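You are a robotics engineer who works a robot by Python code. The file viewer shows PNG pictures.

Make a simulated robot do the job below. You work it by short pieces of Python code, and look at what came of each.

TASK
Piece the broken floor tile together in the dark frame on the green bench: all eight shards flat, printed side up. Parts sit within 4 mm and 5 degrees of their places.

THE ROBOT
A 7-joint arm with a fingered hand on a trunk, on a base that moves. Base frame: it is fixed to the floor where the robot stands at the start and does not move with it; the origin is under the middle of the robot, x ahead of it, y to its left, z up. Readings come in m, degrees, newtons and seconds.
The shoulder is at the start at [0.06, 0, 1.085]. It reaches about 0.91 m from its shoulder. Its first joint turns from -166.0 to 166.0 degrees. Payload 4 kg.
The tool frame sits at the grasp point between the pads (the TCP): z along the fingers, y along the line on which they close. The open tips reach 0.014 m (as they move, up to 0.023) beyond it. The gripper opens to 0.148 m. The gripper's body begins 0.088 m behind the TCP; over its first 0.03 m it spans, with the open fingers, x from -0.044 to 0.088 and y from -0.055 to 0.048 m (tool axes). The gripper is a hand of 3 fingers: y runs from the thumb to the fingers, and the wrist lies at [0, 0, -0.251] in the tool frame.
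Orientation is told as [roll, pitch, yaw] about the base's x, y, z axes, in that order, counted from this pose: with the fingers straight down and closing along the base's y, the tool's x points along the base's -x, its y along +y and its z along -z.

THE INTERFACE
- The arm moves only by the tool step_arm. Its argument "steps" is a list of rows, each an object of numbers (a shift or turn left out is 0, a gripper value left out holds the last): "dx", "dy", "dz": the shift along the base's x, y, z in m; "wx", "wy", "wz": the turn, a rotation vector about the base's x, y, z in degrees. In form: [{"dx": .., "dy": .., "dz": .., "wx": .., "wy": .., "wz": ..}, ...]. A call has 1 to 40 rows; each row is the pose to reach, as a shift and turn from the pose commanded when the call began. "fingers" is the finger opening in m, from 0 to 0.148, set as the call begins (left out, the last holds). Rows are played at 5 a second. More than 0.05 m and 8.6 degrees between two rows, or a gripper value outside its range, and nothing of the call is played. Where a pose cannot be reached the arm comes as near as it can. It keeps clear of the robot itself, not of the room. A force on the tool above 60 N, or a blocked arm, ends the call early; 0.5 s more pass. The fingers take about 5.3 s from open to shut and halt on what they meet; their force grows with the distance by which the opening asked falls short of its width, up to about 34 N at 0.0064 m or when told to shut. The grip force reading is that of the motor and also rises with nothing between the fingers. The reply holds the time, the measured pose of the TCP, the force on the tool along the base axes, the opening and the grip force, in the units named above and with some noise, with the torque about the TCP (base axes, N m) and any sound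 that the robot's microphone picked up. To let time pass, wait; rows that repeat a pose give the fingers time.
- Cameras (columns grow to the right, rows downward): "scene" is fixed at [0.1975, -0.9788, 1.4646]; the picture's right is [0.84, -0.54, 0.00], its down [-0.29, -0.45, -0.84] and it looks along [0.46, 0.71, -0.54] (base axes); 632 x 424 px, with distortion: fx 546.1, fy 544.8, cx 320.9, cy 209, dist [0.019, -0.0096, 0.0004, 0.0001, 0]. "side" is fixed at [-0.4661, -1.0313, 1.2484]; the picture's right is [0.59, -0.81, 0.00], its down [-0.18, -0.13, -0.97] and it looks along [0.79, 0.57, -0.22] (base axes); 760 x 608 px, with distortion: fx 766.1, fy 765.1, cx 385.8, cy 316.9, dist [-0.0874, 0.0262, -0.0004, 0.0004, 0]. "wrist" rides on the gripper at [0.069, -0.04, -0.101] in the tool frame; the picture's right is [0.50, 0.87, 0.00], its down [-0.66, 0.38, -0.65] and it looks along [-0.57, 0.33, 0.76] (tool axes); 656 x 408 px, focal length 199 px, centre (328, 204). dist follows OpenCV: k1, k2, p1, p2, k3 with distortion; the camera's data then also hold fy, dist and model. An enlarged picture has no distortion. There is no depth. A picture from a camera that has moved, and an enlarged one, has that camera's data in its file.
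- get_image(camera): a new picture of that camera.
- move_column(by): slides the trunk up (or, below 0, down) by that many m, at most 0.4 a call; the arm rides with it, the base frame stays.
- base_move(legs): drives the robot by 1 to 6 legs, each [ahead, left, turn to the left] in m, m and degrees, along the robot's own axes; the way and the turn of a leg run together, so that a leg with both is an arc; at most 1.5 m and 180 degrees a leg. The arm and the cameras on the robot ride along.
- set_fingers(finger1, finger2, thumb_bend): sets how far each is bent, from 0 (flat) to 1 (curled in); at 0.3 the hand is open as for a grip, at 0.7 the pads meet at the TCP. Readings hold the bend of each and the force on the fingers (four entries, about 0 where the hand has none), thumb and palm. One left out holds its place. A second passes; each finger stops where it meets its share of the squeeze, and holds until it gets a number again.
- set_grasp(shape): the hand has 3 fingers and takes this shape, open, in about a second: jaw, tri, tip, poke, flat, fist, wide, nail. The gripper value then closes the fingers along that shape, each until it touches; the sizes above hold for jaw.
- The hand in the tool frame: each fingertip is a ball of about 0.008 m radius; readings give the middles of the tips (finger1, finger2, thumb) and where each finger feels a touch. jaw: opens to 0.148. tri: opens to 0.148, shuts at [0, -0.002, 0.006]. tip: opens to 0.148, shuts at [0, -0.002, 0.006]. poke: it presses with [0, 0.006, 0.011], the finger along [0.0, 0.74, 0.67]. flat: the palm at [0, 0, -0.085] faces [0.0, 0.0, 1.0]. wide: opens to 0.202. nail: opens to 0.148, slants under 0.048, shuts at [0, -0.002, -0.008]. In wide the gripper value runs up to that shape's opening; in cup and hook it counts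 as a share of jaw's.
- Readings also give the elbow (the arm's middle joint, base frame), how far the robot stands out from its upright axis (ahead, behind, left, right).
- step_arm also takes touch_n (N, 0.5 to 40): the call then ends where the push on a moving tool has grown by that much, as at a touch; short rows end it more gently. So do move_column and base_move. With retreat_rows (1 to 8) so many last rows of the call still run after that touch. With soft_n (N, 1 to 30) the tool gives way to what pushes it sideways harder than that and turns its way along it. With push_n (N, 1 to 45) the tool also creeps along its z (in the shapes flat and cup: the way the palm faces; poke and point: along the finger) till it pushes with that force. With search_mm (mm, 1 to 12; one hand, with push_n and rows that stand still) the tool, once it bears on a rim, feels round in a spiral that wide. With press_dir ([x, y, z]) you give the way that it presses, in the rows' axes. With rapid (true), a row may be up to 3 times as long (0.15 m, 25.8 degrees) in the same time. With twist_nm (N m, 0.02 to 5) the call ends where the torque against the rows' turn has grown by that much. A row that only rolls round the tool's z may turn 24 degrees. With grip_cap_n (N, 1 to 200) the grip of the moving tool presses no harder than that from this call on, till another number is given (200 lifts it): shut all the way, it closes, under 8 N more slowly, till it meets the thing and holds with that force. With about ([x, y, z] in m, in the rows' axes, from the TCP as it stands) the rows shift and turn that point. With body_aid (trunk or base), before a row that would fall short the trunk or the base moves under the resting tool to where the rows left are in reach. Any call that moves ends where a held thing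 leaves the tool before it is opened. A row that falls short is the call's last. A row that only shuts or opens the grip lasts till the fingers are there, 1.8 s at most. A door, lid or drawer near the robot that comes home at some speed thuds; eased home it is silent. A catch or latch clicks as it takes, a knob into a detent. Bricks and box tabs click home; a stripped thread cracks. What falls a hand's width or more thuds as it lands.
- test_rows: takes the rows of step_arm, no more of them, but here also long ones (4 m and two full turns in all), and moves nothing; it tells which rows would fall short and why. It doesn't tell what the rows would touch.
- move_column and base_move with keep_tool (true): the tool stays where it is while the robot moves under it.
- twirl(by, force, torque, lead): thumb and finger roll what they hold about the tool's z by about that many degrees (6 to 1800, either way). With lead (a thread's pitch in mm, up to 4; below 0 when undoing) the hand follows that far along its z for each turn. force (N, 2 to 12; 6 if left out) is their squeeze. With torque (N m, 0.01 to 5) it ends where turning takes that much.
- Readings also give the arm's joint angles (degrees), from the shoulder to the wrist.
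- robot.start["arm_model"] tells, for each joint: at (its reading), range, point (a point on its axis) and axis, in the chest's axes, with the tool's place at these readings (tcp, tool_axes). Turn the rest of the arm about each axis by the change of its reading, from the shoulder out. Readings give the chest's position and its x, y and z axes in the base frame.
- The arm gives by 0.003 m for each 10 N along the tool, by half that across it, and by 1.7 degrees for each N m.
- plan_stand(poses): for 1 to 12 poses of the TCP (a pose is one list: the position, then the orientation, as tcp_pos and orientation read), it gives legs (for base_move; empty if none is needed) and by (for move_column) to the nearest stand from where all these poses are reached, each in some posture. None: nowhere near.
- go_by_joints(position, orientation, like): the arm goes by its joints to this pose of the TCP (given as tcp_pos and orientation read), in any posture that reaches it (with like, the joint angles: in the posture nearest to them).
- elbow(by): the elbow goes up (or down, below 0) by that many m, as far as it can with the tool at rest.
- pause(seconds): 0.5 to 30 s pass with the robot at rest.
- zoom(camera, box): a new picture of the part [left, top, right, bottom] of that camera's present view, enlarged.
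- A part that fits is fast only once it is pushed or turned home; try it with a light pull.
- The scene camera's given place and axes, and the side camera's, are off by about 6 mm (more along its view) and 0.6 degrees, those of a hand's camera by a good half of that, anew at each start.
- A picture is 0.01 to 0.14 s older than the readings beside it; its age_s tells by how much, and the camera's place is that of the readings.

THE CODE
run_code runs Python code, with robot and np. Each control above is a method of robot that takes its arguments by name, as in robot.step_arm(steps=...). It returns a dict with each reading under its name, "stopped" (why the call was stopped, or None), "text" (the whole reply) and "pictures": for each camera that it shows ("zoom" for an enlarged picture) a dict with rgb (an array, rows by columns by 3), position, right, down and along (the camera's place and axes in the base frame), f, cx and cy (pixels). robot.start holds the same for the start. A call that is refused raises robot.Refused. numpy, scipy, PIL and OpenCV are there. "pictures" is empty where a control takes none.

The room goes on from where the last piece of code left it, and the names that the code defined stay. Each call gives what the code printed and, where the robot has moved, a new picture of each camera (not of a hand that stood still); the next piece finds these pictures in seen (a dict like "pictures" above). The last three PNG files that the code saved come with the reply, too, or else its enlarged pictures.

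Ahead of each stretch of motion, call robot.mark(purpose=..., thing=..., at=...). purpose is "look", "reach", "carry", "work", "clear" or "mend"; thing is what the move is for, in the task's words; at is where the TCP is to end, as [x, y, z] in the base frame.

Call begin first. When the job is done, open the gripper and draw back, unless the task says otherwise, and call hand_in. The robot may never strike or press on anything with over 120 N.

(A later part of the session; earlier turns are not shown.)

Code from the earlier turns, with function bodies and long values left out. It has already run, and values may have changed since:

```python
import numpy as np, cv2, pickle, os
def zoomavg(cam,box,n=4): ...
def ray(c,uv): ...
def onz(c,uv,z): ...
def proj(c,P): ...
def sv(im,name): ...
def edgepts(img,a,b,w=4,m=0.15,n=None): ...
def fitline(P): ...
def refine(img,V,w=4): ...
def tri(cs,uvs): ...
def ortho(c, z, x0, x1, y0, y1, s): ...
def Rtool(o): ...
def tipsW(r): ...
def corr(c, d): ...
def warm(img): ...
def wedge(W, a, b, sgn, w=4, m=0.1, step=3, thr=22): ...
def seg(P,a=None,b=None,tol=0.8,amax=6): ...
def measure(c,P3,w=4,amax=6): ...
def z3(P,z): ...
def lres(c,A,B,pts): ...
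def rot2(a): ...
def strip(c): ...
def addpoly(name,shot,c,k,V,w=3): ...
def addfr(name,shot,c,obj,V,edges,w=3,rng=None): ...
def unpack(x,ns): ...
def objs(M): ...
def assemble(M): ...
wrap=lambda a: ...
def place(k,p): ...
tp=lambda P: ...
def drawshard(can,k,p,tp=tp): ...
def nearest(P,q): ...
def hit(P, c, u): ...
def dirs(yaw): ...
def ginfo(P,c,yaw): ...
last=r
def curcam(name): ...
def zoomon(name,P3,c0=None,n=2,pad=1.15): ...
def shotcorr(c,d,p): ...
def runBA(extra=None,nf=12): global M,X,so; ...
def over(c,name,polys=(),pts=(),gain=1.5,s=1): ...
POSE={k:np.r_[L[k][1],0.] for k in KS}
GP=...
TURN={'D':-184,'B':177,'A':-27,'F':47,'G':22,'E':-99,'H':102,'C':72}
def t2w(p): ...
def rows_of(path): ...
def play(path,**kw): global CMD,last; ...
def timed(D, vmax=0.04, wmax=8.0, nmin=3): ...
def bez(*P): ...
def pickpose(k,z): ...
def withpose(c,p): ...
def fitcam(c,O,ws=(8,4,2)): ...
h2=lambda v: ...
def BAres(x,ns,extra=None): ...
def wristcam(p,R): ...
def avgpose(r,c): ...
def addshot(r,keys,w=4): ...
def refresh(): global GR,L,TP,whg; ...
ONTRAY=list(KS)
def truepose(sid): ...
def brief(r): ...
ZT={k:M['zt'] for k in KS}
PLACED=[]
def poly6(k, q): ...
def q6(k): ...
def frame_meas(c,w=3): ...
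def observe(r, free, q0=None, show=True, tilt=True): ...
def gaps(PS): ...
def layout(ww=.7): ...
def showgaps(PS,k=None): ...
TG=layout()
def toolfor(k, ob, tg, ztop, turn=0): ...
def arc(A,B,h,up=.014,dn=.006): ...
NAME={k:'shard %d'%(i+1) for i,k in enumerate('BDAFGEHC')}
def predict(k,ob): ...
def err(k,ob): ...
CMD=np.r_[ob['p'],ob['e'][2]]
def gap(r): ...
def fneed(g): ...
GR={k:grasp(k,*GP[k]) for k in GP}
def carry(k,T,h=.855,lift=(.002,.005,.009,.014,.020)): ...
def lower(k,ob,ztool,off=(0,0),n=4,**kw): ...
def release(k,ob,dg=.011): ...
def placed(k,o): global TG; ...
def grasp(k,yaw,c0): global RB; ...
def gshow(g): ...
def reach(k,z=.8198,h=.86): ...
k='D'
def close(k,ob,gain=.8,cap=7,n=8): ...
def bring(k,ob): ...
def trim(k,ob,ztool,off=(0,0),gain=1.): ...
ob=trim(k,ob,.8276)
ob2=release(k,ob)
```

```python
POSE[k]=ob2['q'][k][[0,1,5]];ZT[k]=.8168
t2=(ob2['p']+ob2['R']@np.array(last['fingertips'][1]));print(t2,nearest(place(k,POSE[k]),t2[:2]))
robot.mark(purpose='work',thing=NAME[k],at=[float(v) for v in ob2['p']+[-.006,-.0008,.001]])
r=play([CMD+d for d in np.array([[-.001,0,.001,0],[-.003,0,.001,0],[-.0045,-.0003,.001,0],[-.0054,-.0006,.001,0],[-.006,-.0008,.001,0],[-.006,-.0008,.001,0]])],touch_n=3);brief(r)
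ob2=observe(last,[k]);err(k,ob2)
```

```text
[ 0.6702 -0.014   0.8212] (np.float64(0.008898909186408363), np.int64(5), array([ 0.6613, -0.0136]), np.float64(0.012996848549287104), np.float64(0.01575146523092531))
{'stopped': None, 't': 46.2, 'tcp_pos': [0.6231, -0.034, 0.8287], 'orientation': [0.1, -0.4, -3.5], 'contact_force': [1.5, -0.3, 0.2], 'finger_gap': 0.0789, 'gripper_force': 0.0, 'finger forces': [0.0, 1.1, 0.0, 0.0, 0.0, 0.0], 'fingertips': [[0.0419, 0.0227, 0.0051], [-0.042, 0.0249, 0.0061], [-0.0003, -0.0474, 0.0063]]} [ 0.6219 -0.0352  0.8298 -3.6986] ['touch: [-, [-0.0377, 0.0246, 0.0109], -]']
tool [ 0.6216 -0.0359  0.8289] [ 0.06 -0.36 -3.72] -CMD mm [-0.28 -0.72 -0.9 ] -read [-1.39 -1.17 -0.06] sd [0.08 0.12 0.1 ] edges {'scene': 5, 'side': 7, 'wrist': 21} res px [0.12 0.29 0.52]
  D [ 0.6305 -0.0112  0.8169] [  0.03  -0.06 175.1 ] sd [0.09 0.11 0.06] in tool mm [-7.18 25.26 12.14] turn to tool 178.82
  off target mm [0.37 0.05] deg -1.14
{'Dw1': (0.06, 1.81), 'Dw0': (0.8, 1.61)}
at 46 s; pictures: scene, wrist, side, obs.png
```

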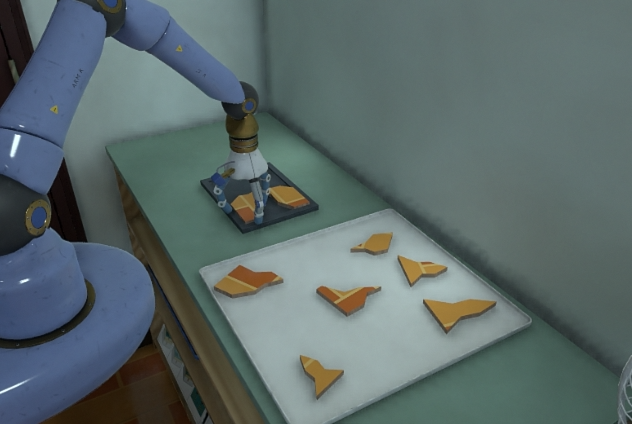

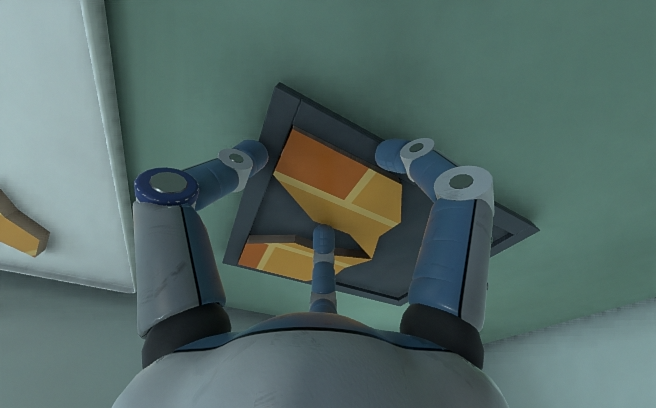

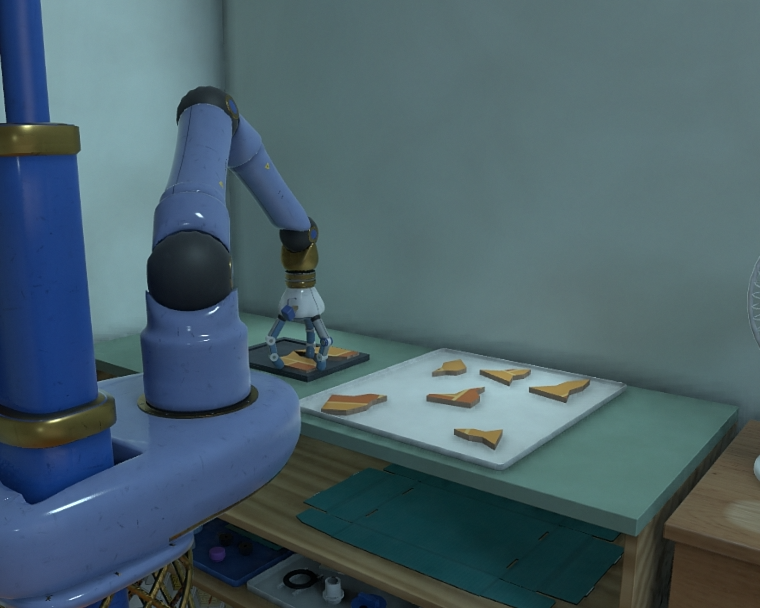

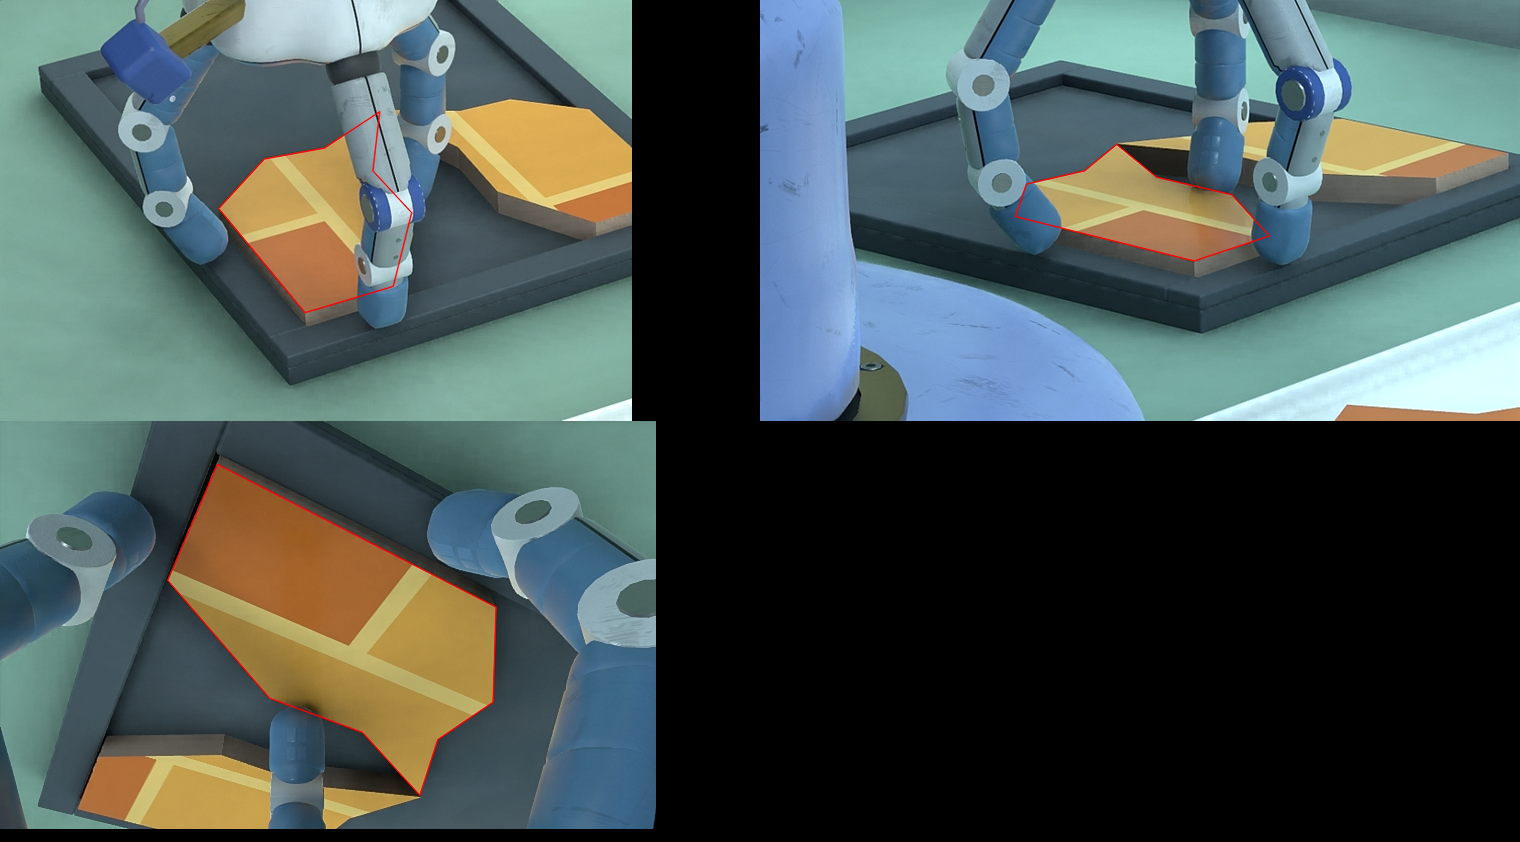

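```python
POSE[k]=ob2['q'][k][[0,1,5]]
r=play([CMD+np.array([-.0019,-.0002,0,0])*s for s in(.4,.75,1,1)],touch_n=3);brief(r)
ob2=observe(last,[k]);err(k,ob2)
```

```text
{'stopped': None, 't': 47.2, 'tcp_pos': [0.6217, -0.0341, 0.8295], 'orientation': [0.1, -0.4, -3.5], 'contact_force': [1.8, 0.5, 1.6], 'finger_gap': 0.0782, 'gripper_force': 0.0, 'finger forces': [0.0, 1.8, 0.0, 0.0, 0.1, 0.1], 'fingertips': [[0.0411, 0.0229, 0.0065], [-0.0413, 0.0225, 0.0056], [-0.0003, -0.0474, 0.0063]]} [ 0.62   -0.0354  0.8298 -3.6986] ['touch: [-, [-0.0378, 0.0234, 0.0119], -]']
tool [ 0.6204 -0.0356  0.8292] [ 0.02 -0.42 -3.74] -CMD mm [ 0.37 -0.25 -0.64] -read [-0.86 -1.09  0.43] sd [0.08 0.07 0.09] edges {'scene': 5, 'side': 7, 'wrist': 24} res px [0.12 0.32 0.39]
  D [ 0.6297 -0.0112  0.8169] [  0.01  -0.08 175.84] sd [0.08 0.08 0.05] in tool mm [-7.66 25.   12.37] turn to tool 179.57
  off target mm [-0.4   0.02] deg -0.4
{'Dw1': (0.02, 0.71), 'Dw0': (0.78, 1.13)}
at 47 s; pictures: scene, wrist, side, obs.png
```

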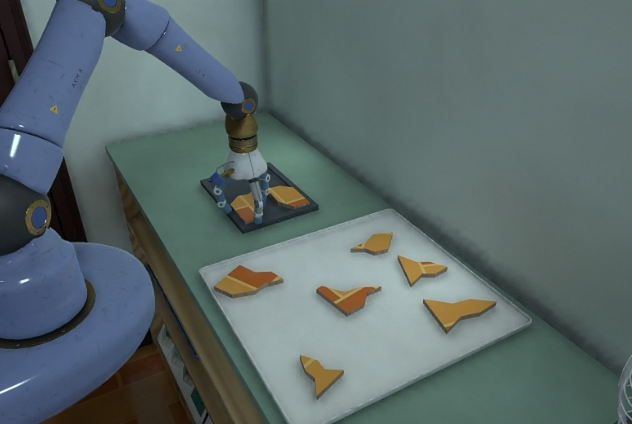

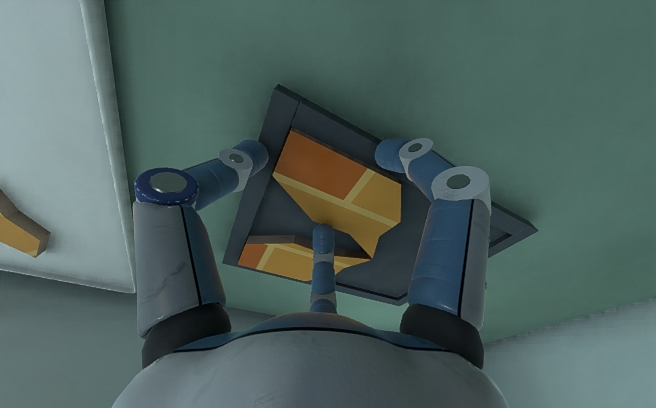

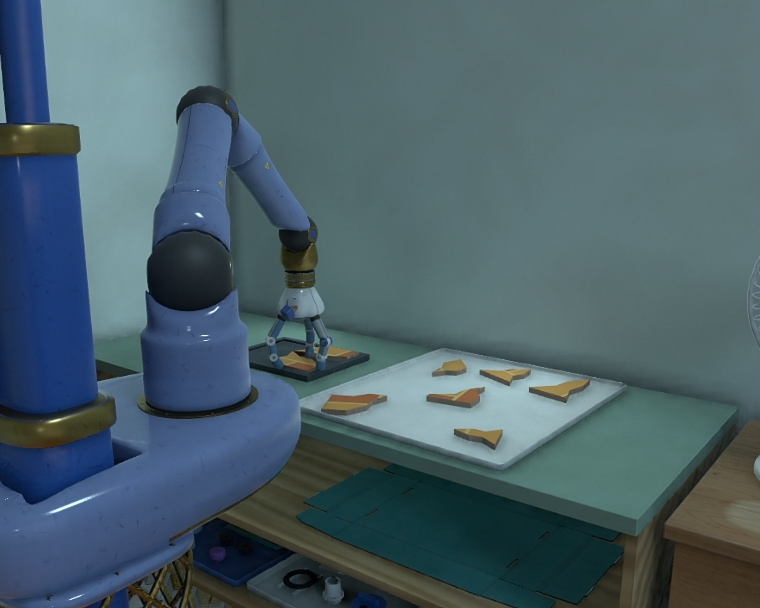

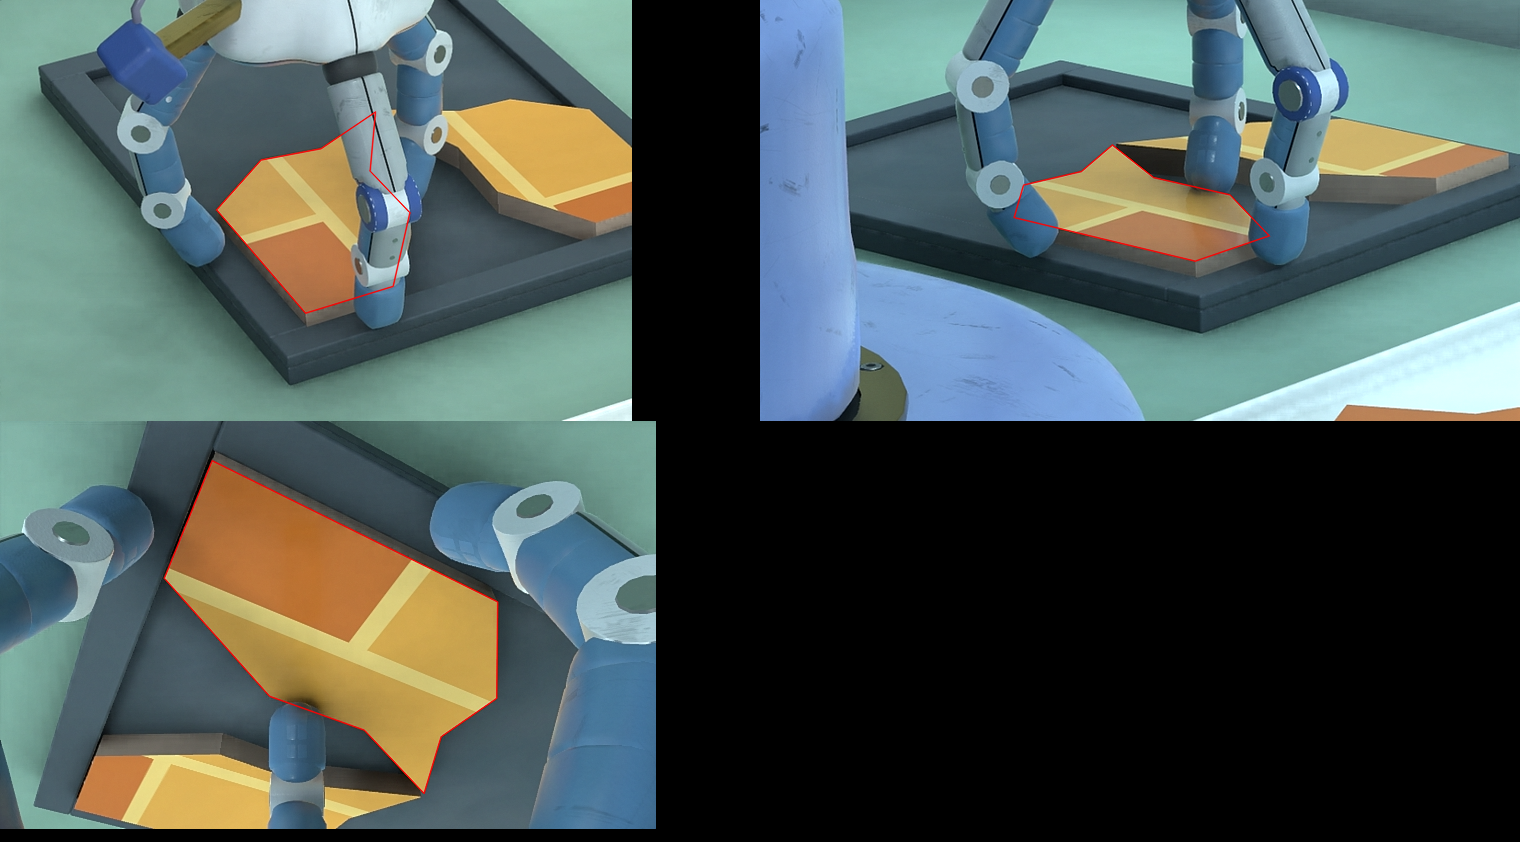

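```python
placed('D',ob2);showgaps(TG)
for y,c in [(-14,(-9,4)),(-10,(-9,4)),(-7,(-9,4)),(-4,(-9,4)),(-36,(11,2)),(-39,(11,2)),(-42,(11,2))]: gshow(grasp('A',y,c))
for y in (-66,-63,-60,-57): gshow(grasp('F',y,(-4,-5)))
```

```text
{'Aw1': (0.88, 0.92), 'Gw1': (0.69, 0.83), 'Dw1': (0.02, 0.71), 'Dw0': (0.78, 1.13), 'Hw0': (0.8, 1.12), 'Bw0': (0.82, 0.99), 'Bw3': (0.77, 0.97), 'Cw3': (0.72, 0.79), 'Fw3': (0.75, 0.87), 'Ew3': (1.54, 1.56), 'Ew2': (0.68, 0.75), 'Aw2': (0.74, 0.83), 'AG': (1.09, 1.34), 'GD': (1.01, 1.68), 'DH': (1.09, 1.7), 'HB': (1.29, 1.49), 'BC': (1.05, 1.26), 'CF': (1.1, 1.21), 'FE': (0.94, 1.35), 'EA': (1.13, 1.29)}
   -14 [-7.3  2.7] 42.0 46.5 [7. 1. 5.] [-21.  45.  -4.] [24.  6. 16.] [0.24 0.43 0.33] 21
   -10 [-9.6  3. ] 41.9 45.4 [7. 0. 5.] [-25.   3.  -8.] [19.  4. 16.] [0.16 0.48 0.36] 13
   -7 [-10.3   3.3] 42.3 45.9 [7. 0. 5.] [-28.  -0. -11.] [17.  6. 14.] [0.14 0.48 0.38] 16
   -4 [-11.    3.6] 42.9 46.6 [7. 0. 5.] [-31.  -3. -14.] [14.  9. 13.] [0.13 0.47 0.4 ] 20
   -36 [10.7  1.2] 48.4 51.8 [7. 2. 5.] [ 1. 21. 18.] [19.  3. 16.] [0.37 0.17 0.46] 16
   -39 [11.2  0.8] 49.1 52.6 [7. 2. 5.] [ 4. 24. 21.] [16.  6. 18.] [0.37 0.17 0.46] 19
   -42 [11.6  0.4] 49.9 53.5 [7. 2. 5.] [ 7. 27. 24.] [13.  9. 20.] [0.37 0.17 0.47] 23
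   -66 [-6.  -4.7] 32.3 36.1 [5. 0. 2.] [ 32. -13.   1.] [10. 16. 10.] [0.44 0.35 0.21] 14
   -63 [-5.9 -5.5] 32.1 35.8 [5. 0. 2.] [ 29. -16.  -2.] [12. 17.  8.] [0.45 0.35 0.2 ] 11
   -60 [-5.8 -6.2] 32.0 35.6 [5. 0. 2.] [ 26. -19.  -5.] [14. 18.  5.] [0.46 0.34 0.19] 7
   -57 [-5.7 -6.9] 32.0 35.5 [5. 0. 2.] [ 23. -22.  -8.] [15. 19.  3.] [0.48 0.34 0.18] 7
at 47 s; pictures: none, as the robot has not moved
```

```python
k='A';GP[k]=(-9,(-9,4));GR[k]=grasp(k,*GP[k]);gshow(GR[k])
reach(k)
ob=observe(last,[k,'D']);print(pickpose(k,0));err('D',ob)
```

```text
-9 [-9.9  3.1] 42.0 45.6 [7. 0. 5.] [-26.   2.  -9.] [18.  5. 15.] [0.15 0.48 0.37] 14
17 every row is in reach
{'stopped': None, 't': 50.7, 'tcp_pos': [0.5025, -0.2376, 0.8191], 'orientation': [0.1, -0.2, -8.7], 'contact_force': [0.4, 0.2, 1.0], 'finger_gap': 0.0829, 'gripper_force': 0.0, 'finger forces': [0.0, 0.0, 0.0, 0.0, 0.0, 0.0], 'fingertips': [[0.0409, 0.0244, 0.0056], [-0.0434, 0.0252, 0.0062], [0.0, -0.0492, 0.006]]} [ 0.5016 -0.2377  0.8198 -9.    ] []
tool [ 0.5012 -0.2375  0.8195] [ 0.07 -0.3  -8.9 ] -CMD mm [-0.4   0.19 -0.31] -read [-1.14  0.79  0.64] sd [0.06 0.05 0.04] edges {'scene': 12, 'side': 13, 'wrist': 28} res px [0.07 0.15 1.51]
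  A [ 0.5115 -0.2408  0.8128] [ 0.05 -0.04 -0.04] sd [0.06 0.05 0.04] in tool mm [-10.62  -1.65   6.71] turn to tool 8.86
  D [ 0.6299 -0.0109  0.8167] [ -0.01  -0.1  175.83] sd [0.12 0.17 0.08] in tool mm [-92.12 243.77   3.55] turn to tool -175.26
[ 0.5016 -0.2377  0.     -9.    ]
  off target mm [0.19 0.28] deg -0.01
{'Dw1': (0.19, 0.89), 'Dw0': (1.06, 1.42)}
at 51 s; pictures: scene, wrist, side, obs.png
```

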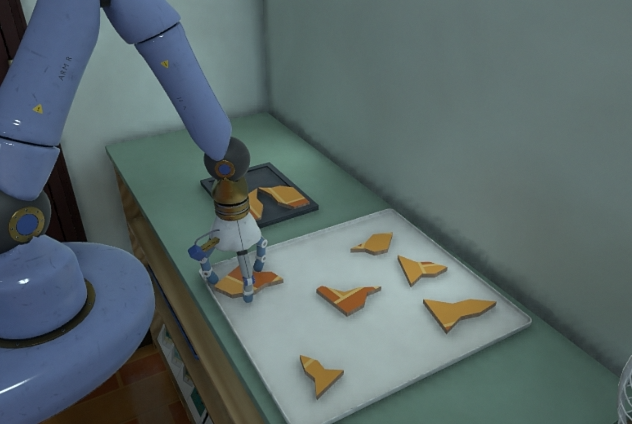

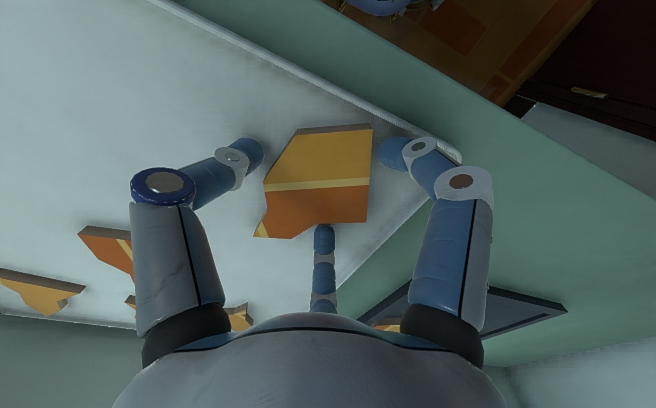

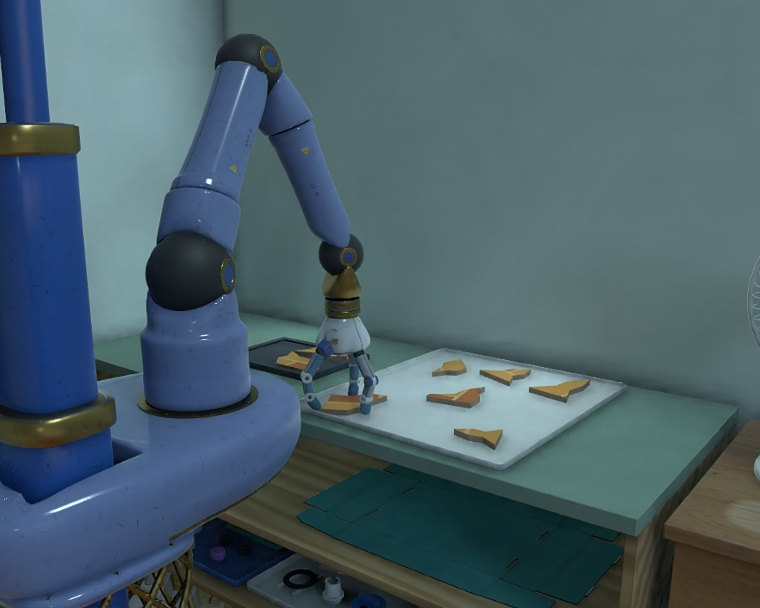

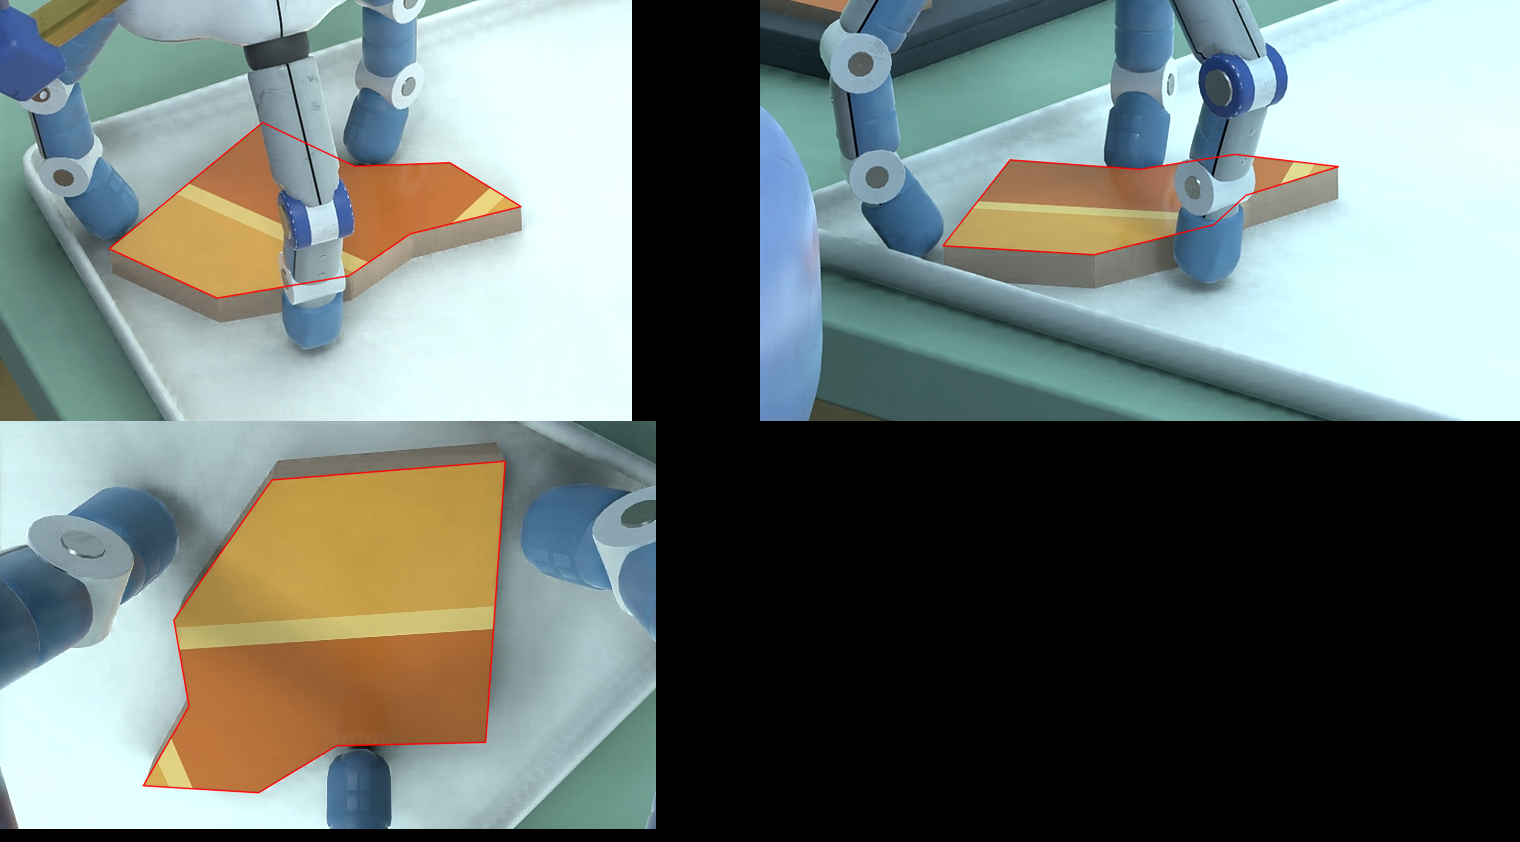

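```python
ob=close(k,ob)
```

```text
[ 0.0003 -0.0002 -0.0014 -0.0958]
{'stopped': None, 't': 52.5, 'tcp_pos': [0.5012, -0.2373, 0.8189], 'orientation': [0.2, -0.2, -8.8], 'contact_force': [-0.6, -0.4, 0.5], 'finger_gap': 0.0668, 'gripper_force': 6.2, 'finger forces': [5.8, 5.9, 0.0, 0.1, 6.2, 0.0], 'fingertips': [[0.0354, 0.0202, 0.0052], [-0.0352, 0.0208, 0.0059], [0.0002, -0.0407, 0.0055]]} [ 0.5019 -0.2378  0.8184 -9.0958] ['touch: [[0.0321, 0.0157, 0.0054], [-0.0307, 0.0177, 0.0062], [-0.001, -0.036, 0.0061]]']
[0.18, 0.45, 2.71]
tool [ 0.5012 -0.2373  0.8188] [ 0.17 -0.32 -8.94] -CMD mm [-0.73  0.49  0.41] -read [-0.32  0.27  0.32] sd [0.04 0.05 0.04] edges {'scene': 7, 'side': 7, 'wrist': 31} res px [0.06 0.17 1.18]
  A [ 0.511  -0.2414  0.8128] [ 0.03 -0.03  1.08] sd [0.05 0.05 0.04] in tool mm [-10.28  -2.52   6.04] turn to tool 10.02
at 53 s; pictures: scene, wrist, side, obs.png
```

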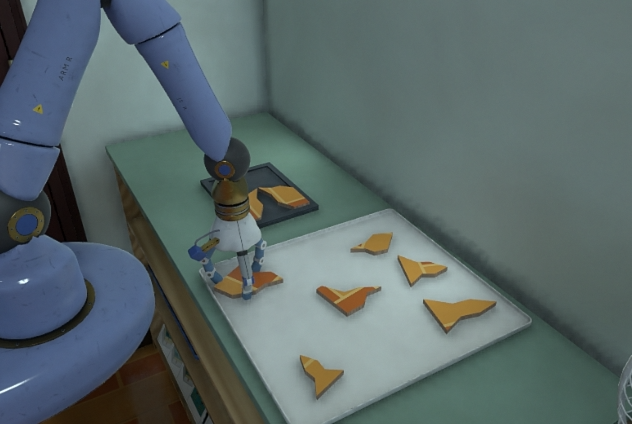

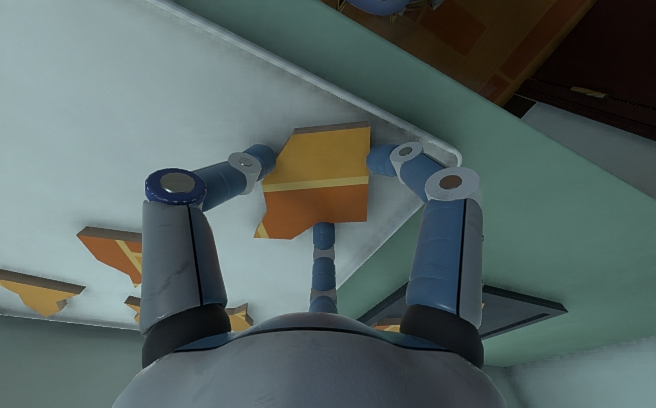

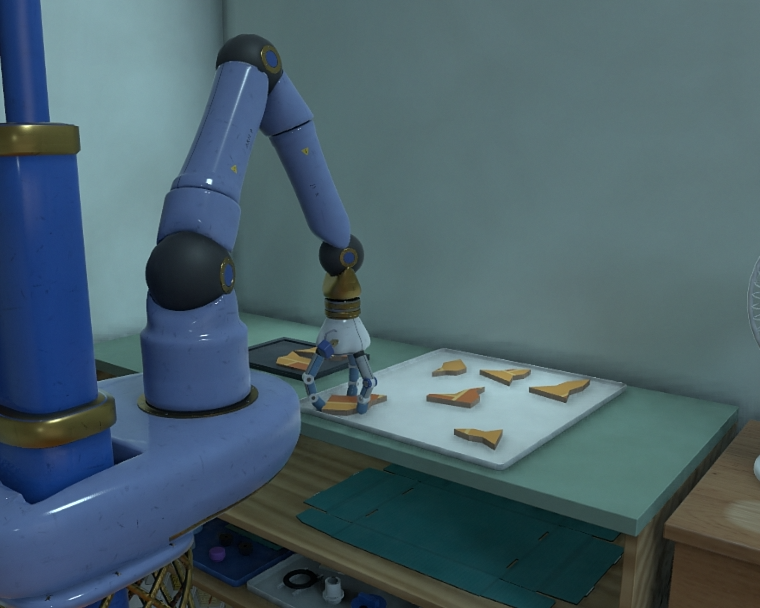

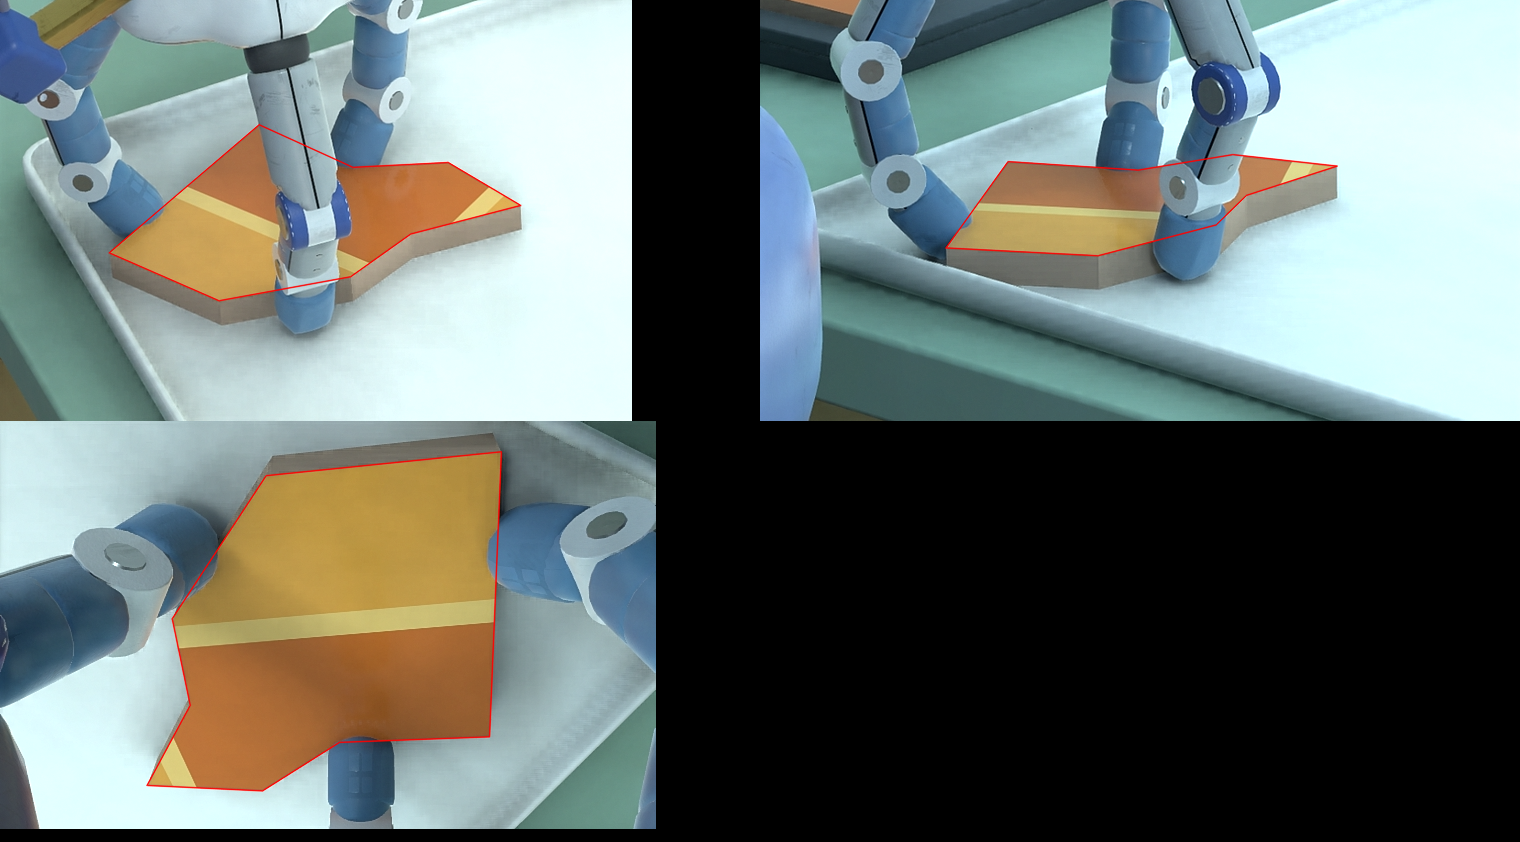

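```python
def carry(k,T,h=.858,lift=(.002,.005,.009,.014,.020)):
    pre=[CMD+[0,0,d,0] for d in lift]
    path=np.r_[pre,timed(arc(pre[-1],T+[0,0,.005,0],h,.001,.002),vmax=.036,wmax=8.3),[T+[0,0,.002,0],T,T]]
    t=robot.test_rows(steps=rows_of(path))['text'];print(len(path),t.split('\n')[0])
    assert 'every row is in reach' in t,t
    robot.mark(purpose='carry',thing=NAME[k],at=[float(T[0]),float(T[1]),float(T[2]-.008)])
    r=play(path);brief(r);return r
def bring(k,ob,z=.8325):
    ONTRAY.remove(k);T=toolfor(k,ob,TG[k],z,TURN[k]);T[:2]+=ob['p'][:2]-ob['cmd'][:2]+[.0004,.0004];print(T)
    carry(k,T)
    if last['stopped'] is None: ob=observe(last,[k],predict(k,ob));err(k,ob)
    return ob
ob=bring(k,ob)
```

```text
[  0.6389   0.1198   0.8381 -36.9761]
22 every row is in reach
{'stopped': None, 't': 57.1, 'tcp_pos': [0.6393, 0.1209, 0.8375], 'orientation': [0.0, 0.1, -37.0], 'contact_force': [0.3, -0.2, -0.7], 'finger_gap': 0.0667, 'gripper_force': 6.8, 'finger forces': [5.1, 5.7, 0.0, 0.0, 6.7, 0.1], 'fingertips': [[0.0354, 0.0202, 0.0052], [-0.0352, 0.0201, 0.0063], [0.0001, -0.0418, 0.0056]]} [  0.6389   0.1198   0.8381 -36.9761] ['touch: [[0.032, 0.0152, 0.0055], [-0.0307, 0.0173, 0.0053], [-0.001, -0.0357, 0.0062]]']
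tool [0.6376 0.1198 0.8375] [  0.02  -0.01 -36.94] -CMD mm [-1.28 -0.   -0.58] -read [-1.09 -0.45  0.69] sd [0.06 0.05 0.05] edges {'scene': 8, 'side': 6, 'wrist': 38} res px [0.14 0.35 0.81]
  A [0.6439 0.1112 0.8315] [  0.63   0.13 -27.04] sd [0.05 0.05 0.04] in tool mm [-10.25  -3.08   5.95] turn to tool 9.9
  off target mm [-1.29 -0.03] deg -0.24
{'Aw1': (-0.39, -0.25), 'Aw2': (0.62, 1.03)}
at 57 s; pictures: scene, wrist, side, obs.png
```

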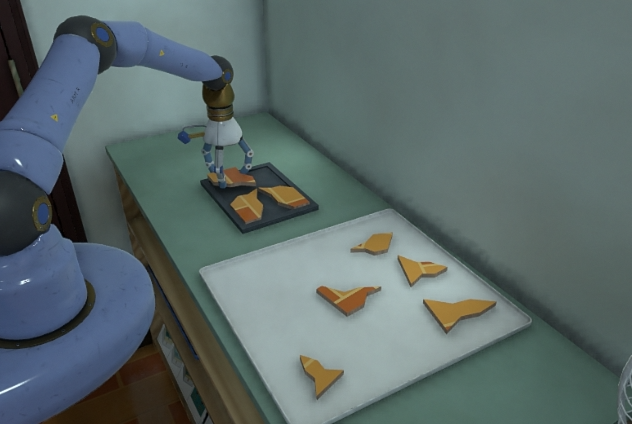

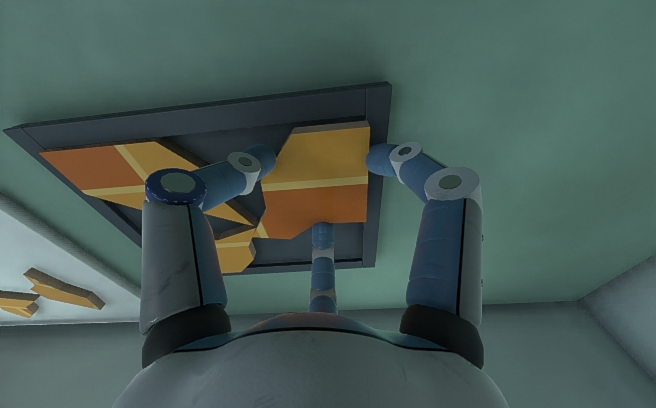

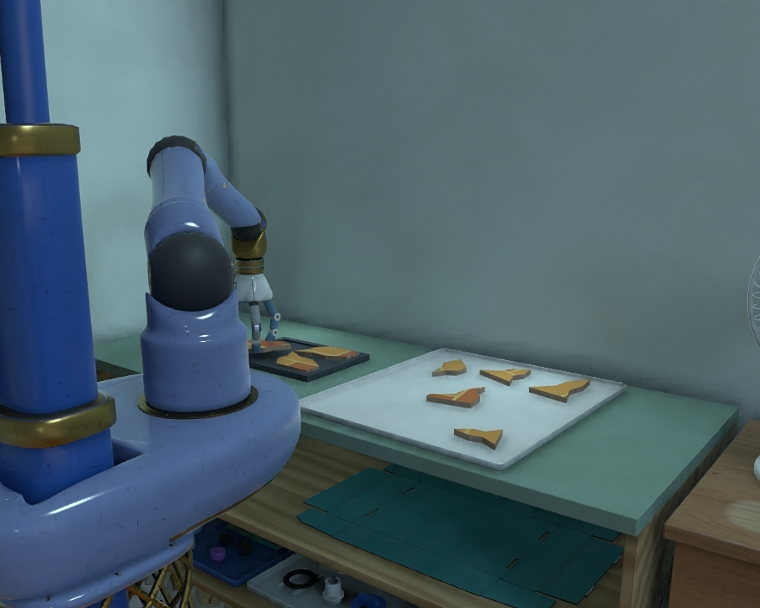

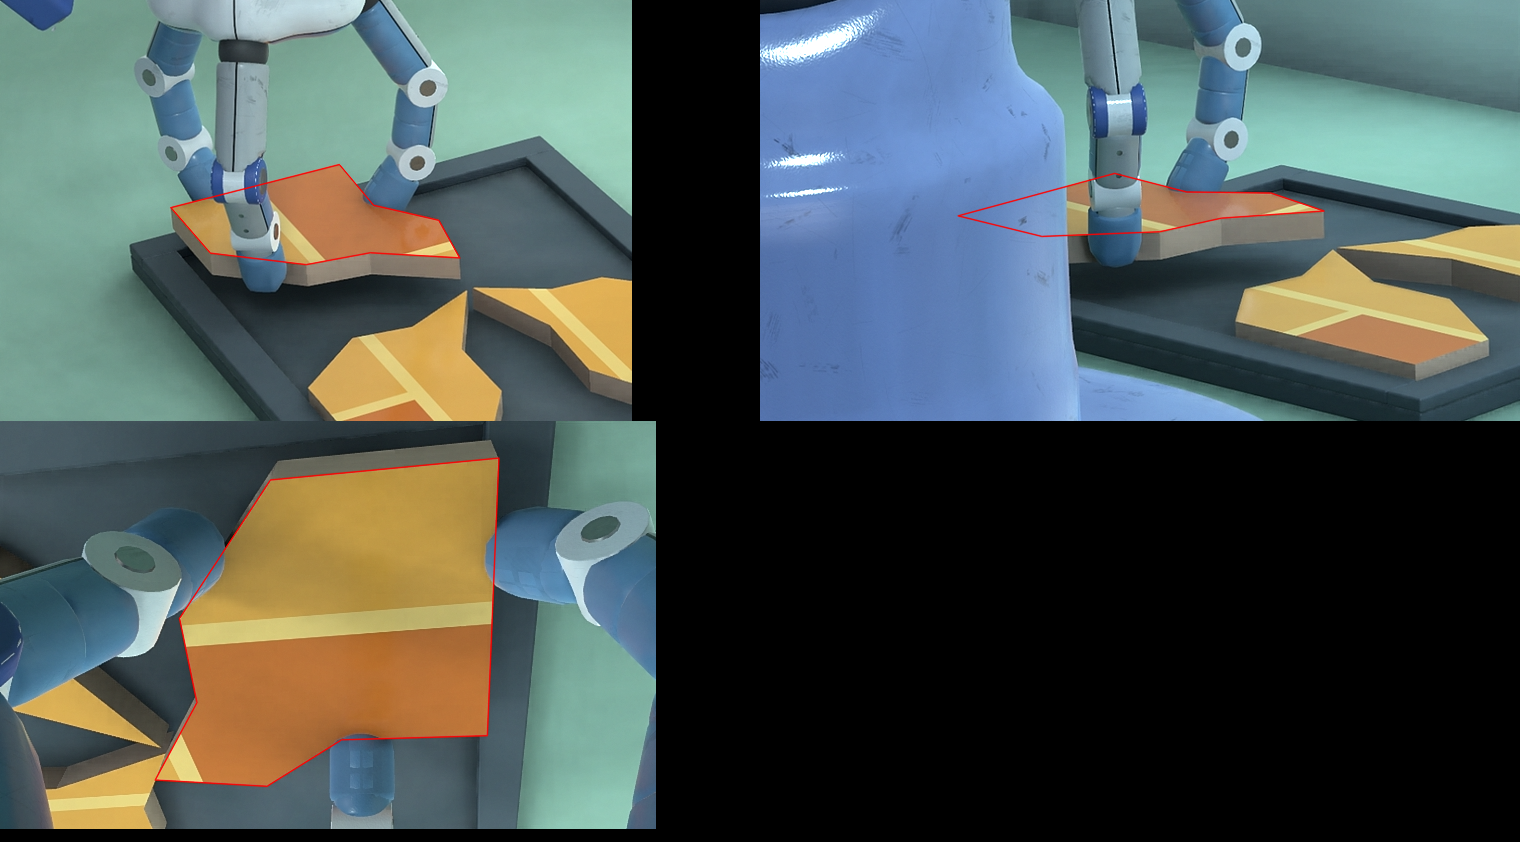

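```python
lower(k,ob,.8281,(-.0003,0),n=5)
ob=observe(last,[k],predict(k,ob));err(k,ob)
```

```text
{'stopped': None, 't': 58.4, 'tcp_pos': [0.6401, 0.1209, 0.8281], 'orientation': [0.1, 0.1, -37.0], 'contact_force': [-0.4, -0.3, -1.1], 'finger_gap': 0.0664, 'gripper_force': 7.0, 'finger forces': [5.7, 5.2, 0.0, 0.0, 7.2, 0.1], 'fingertips': [[0.0351, 0.0189, 0.0065], [-0.0352, 0.0201, 0.0063], [0.0001, -0.0418, 0.0056]]} [  0.6398   0.1198   0.8287 -36.7326] ['touch: [[0.0313, 0.0149, 0.0073], [-0.0306, 0.0173, 0.006], [-0.0012, -0.0355, 0.0059]]']
tool [0.6384 0.1197 0.8281] [  0.03  -0.01 -36.94] -CMD mm [-1.44 -0.14 -0.57] -read [-1.46 -1.26 -0.25] sd [0.06 0.04 0.05] edges {'scene': 8, 'side': 6, 'wrist': 35} res px [0.12 0.28 0.83]
  A [0.6446 0.111  0.822 ] [ -0.12  -0.18 -26.83] sd [0.05 0.05 0.04] in tool mm [-10.24  -3.18   6.09] turn to tool 10.11
  off target mm [-0.57 -0.24] deg -0.03
{'Aw1': (0.34, 0.35), 'Aw2': (0.97, 1.1)}
at 58 s; pictures: scene, wrist, side, obs.png
```

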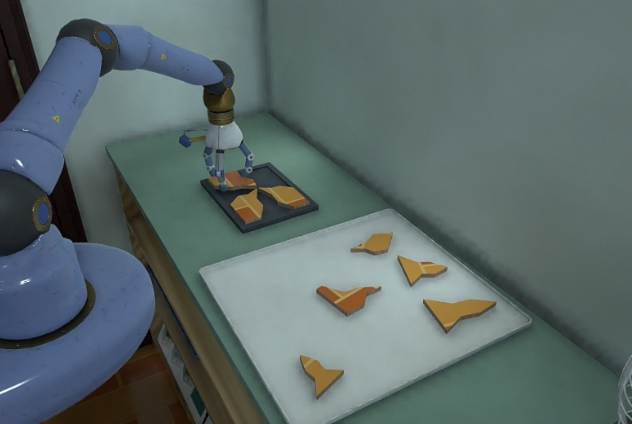

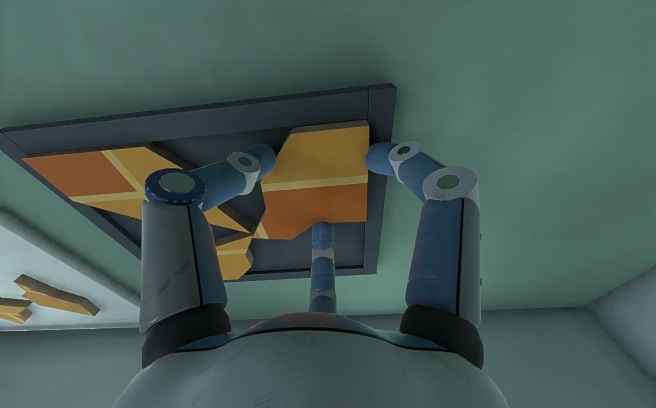

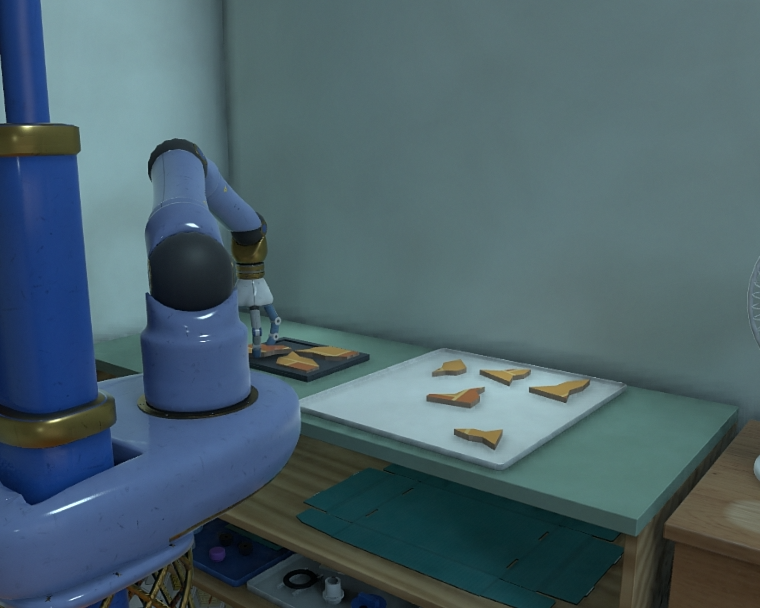

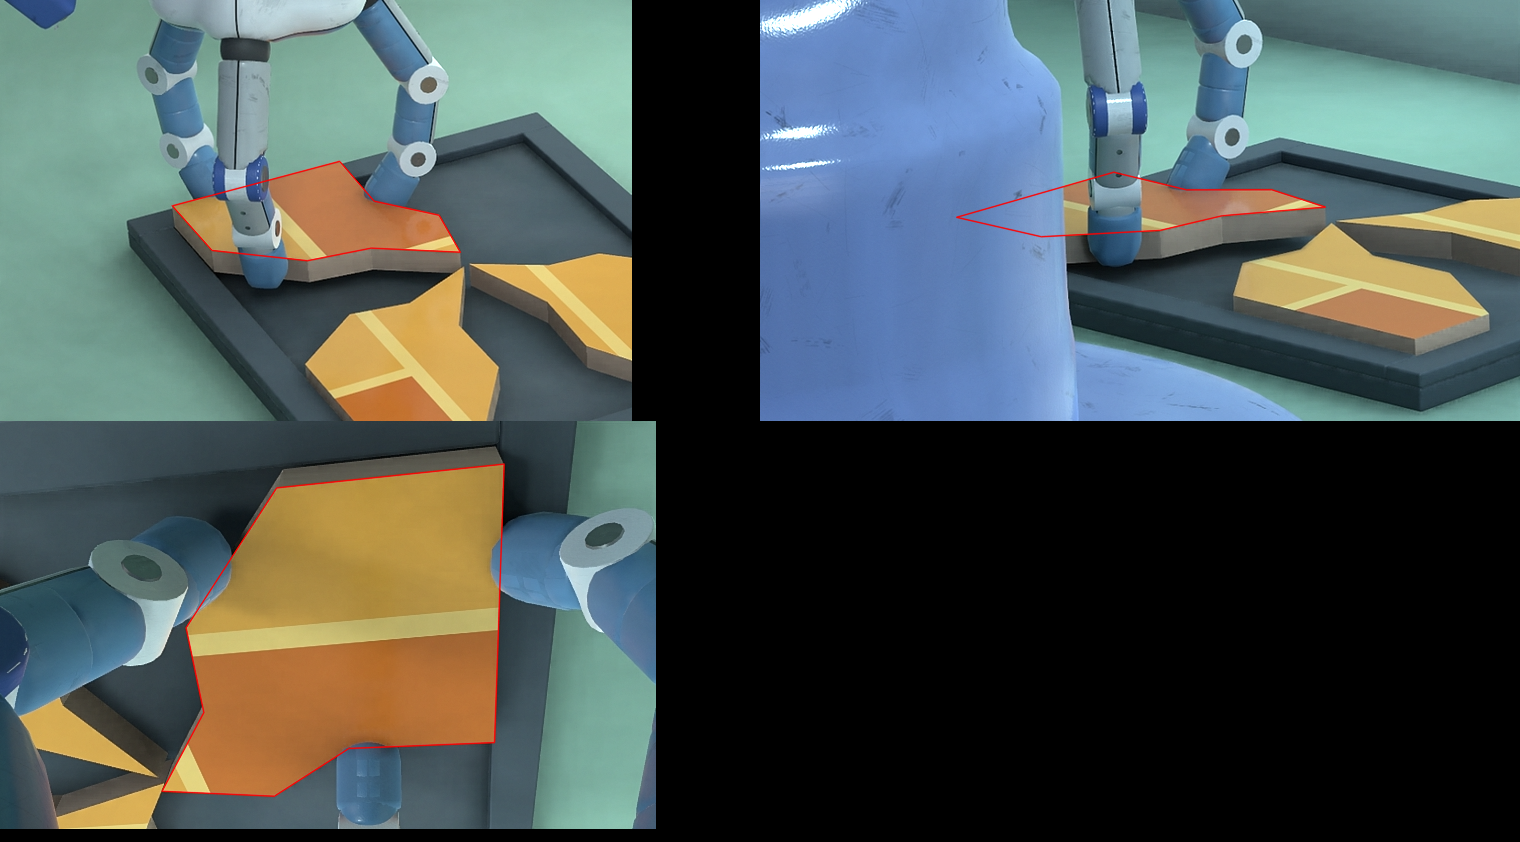

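```python
ob=trim(k,ob,.8282,gain=.8)
def mingap(k,ob): return min(g.min() for n,g in gaps({**{j:POSE[j] for j in PLACED},k:ob['q'][k][[0,1,5]]}).items() if k in n)
if mingap(k,ob)>.5: ob2=release(k,ob)
```

```text
trim [0.4515 0.1898 0.0862 0.0253]
{'stopped': None, 't': 58.9, 'tcp_pos': [0.6401, 0.1209, 0.8281], 'orientation': [0.1, 0.1, -37.0], 'contact_force': [0.1, -0.1, -1.8], 'finger_gap': 0.0664, 'gripper_force': 6.8, 'finger forces': [5.6, 5.1, 0.1, 0.0, 7.3, 0.0], 'fingertips': [[0.0351, 0.0189, 0.0065], [-0.0352, 0.0201, 0.0063], [0.0001, -0.0418, 0.0056]]} [  0.6403   0.12     0.8288 -36.7074] ['touch: [[0.0319, 0.0144, 0.0075], [-0.0315, 0.017, 0.0058], [-0.0014, -0.036, 0.0066]]']
tool [0.6384 0.1196 0.8282] [  0.05  -0.01 -36.94] -CMD mm [-1.88 -0.41 -0.59] -read [-1.44 -1.29 -0.19] sd [0.06 0.04 0.05] edges {'scene': 8, 'side': 6, 'wrist': 35} res px [0.11 0.28 0.82]
  A [0.6447 0.1109 0.8221] [ -0.14  -0.19 -26.85] sd [0.05 0.05 0.04] in tool mm [-10.24  -3.18   6.09] turn to tool 10.09
  off target mm [-0.55 -0.32] deg -0.05
{'Aw1': (0.37, 0.37), 'Aw2': (1.03, 1.19)}
at 59 s; pictures: scene, wrist, side, obs.png
```

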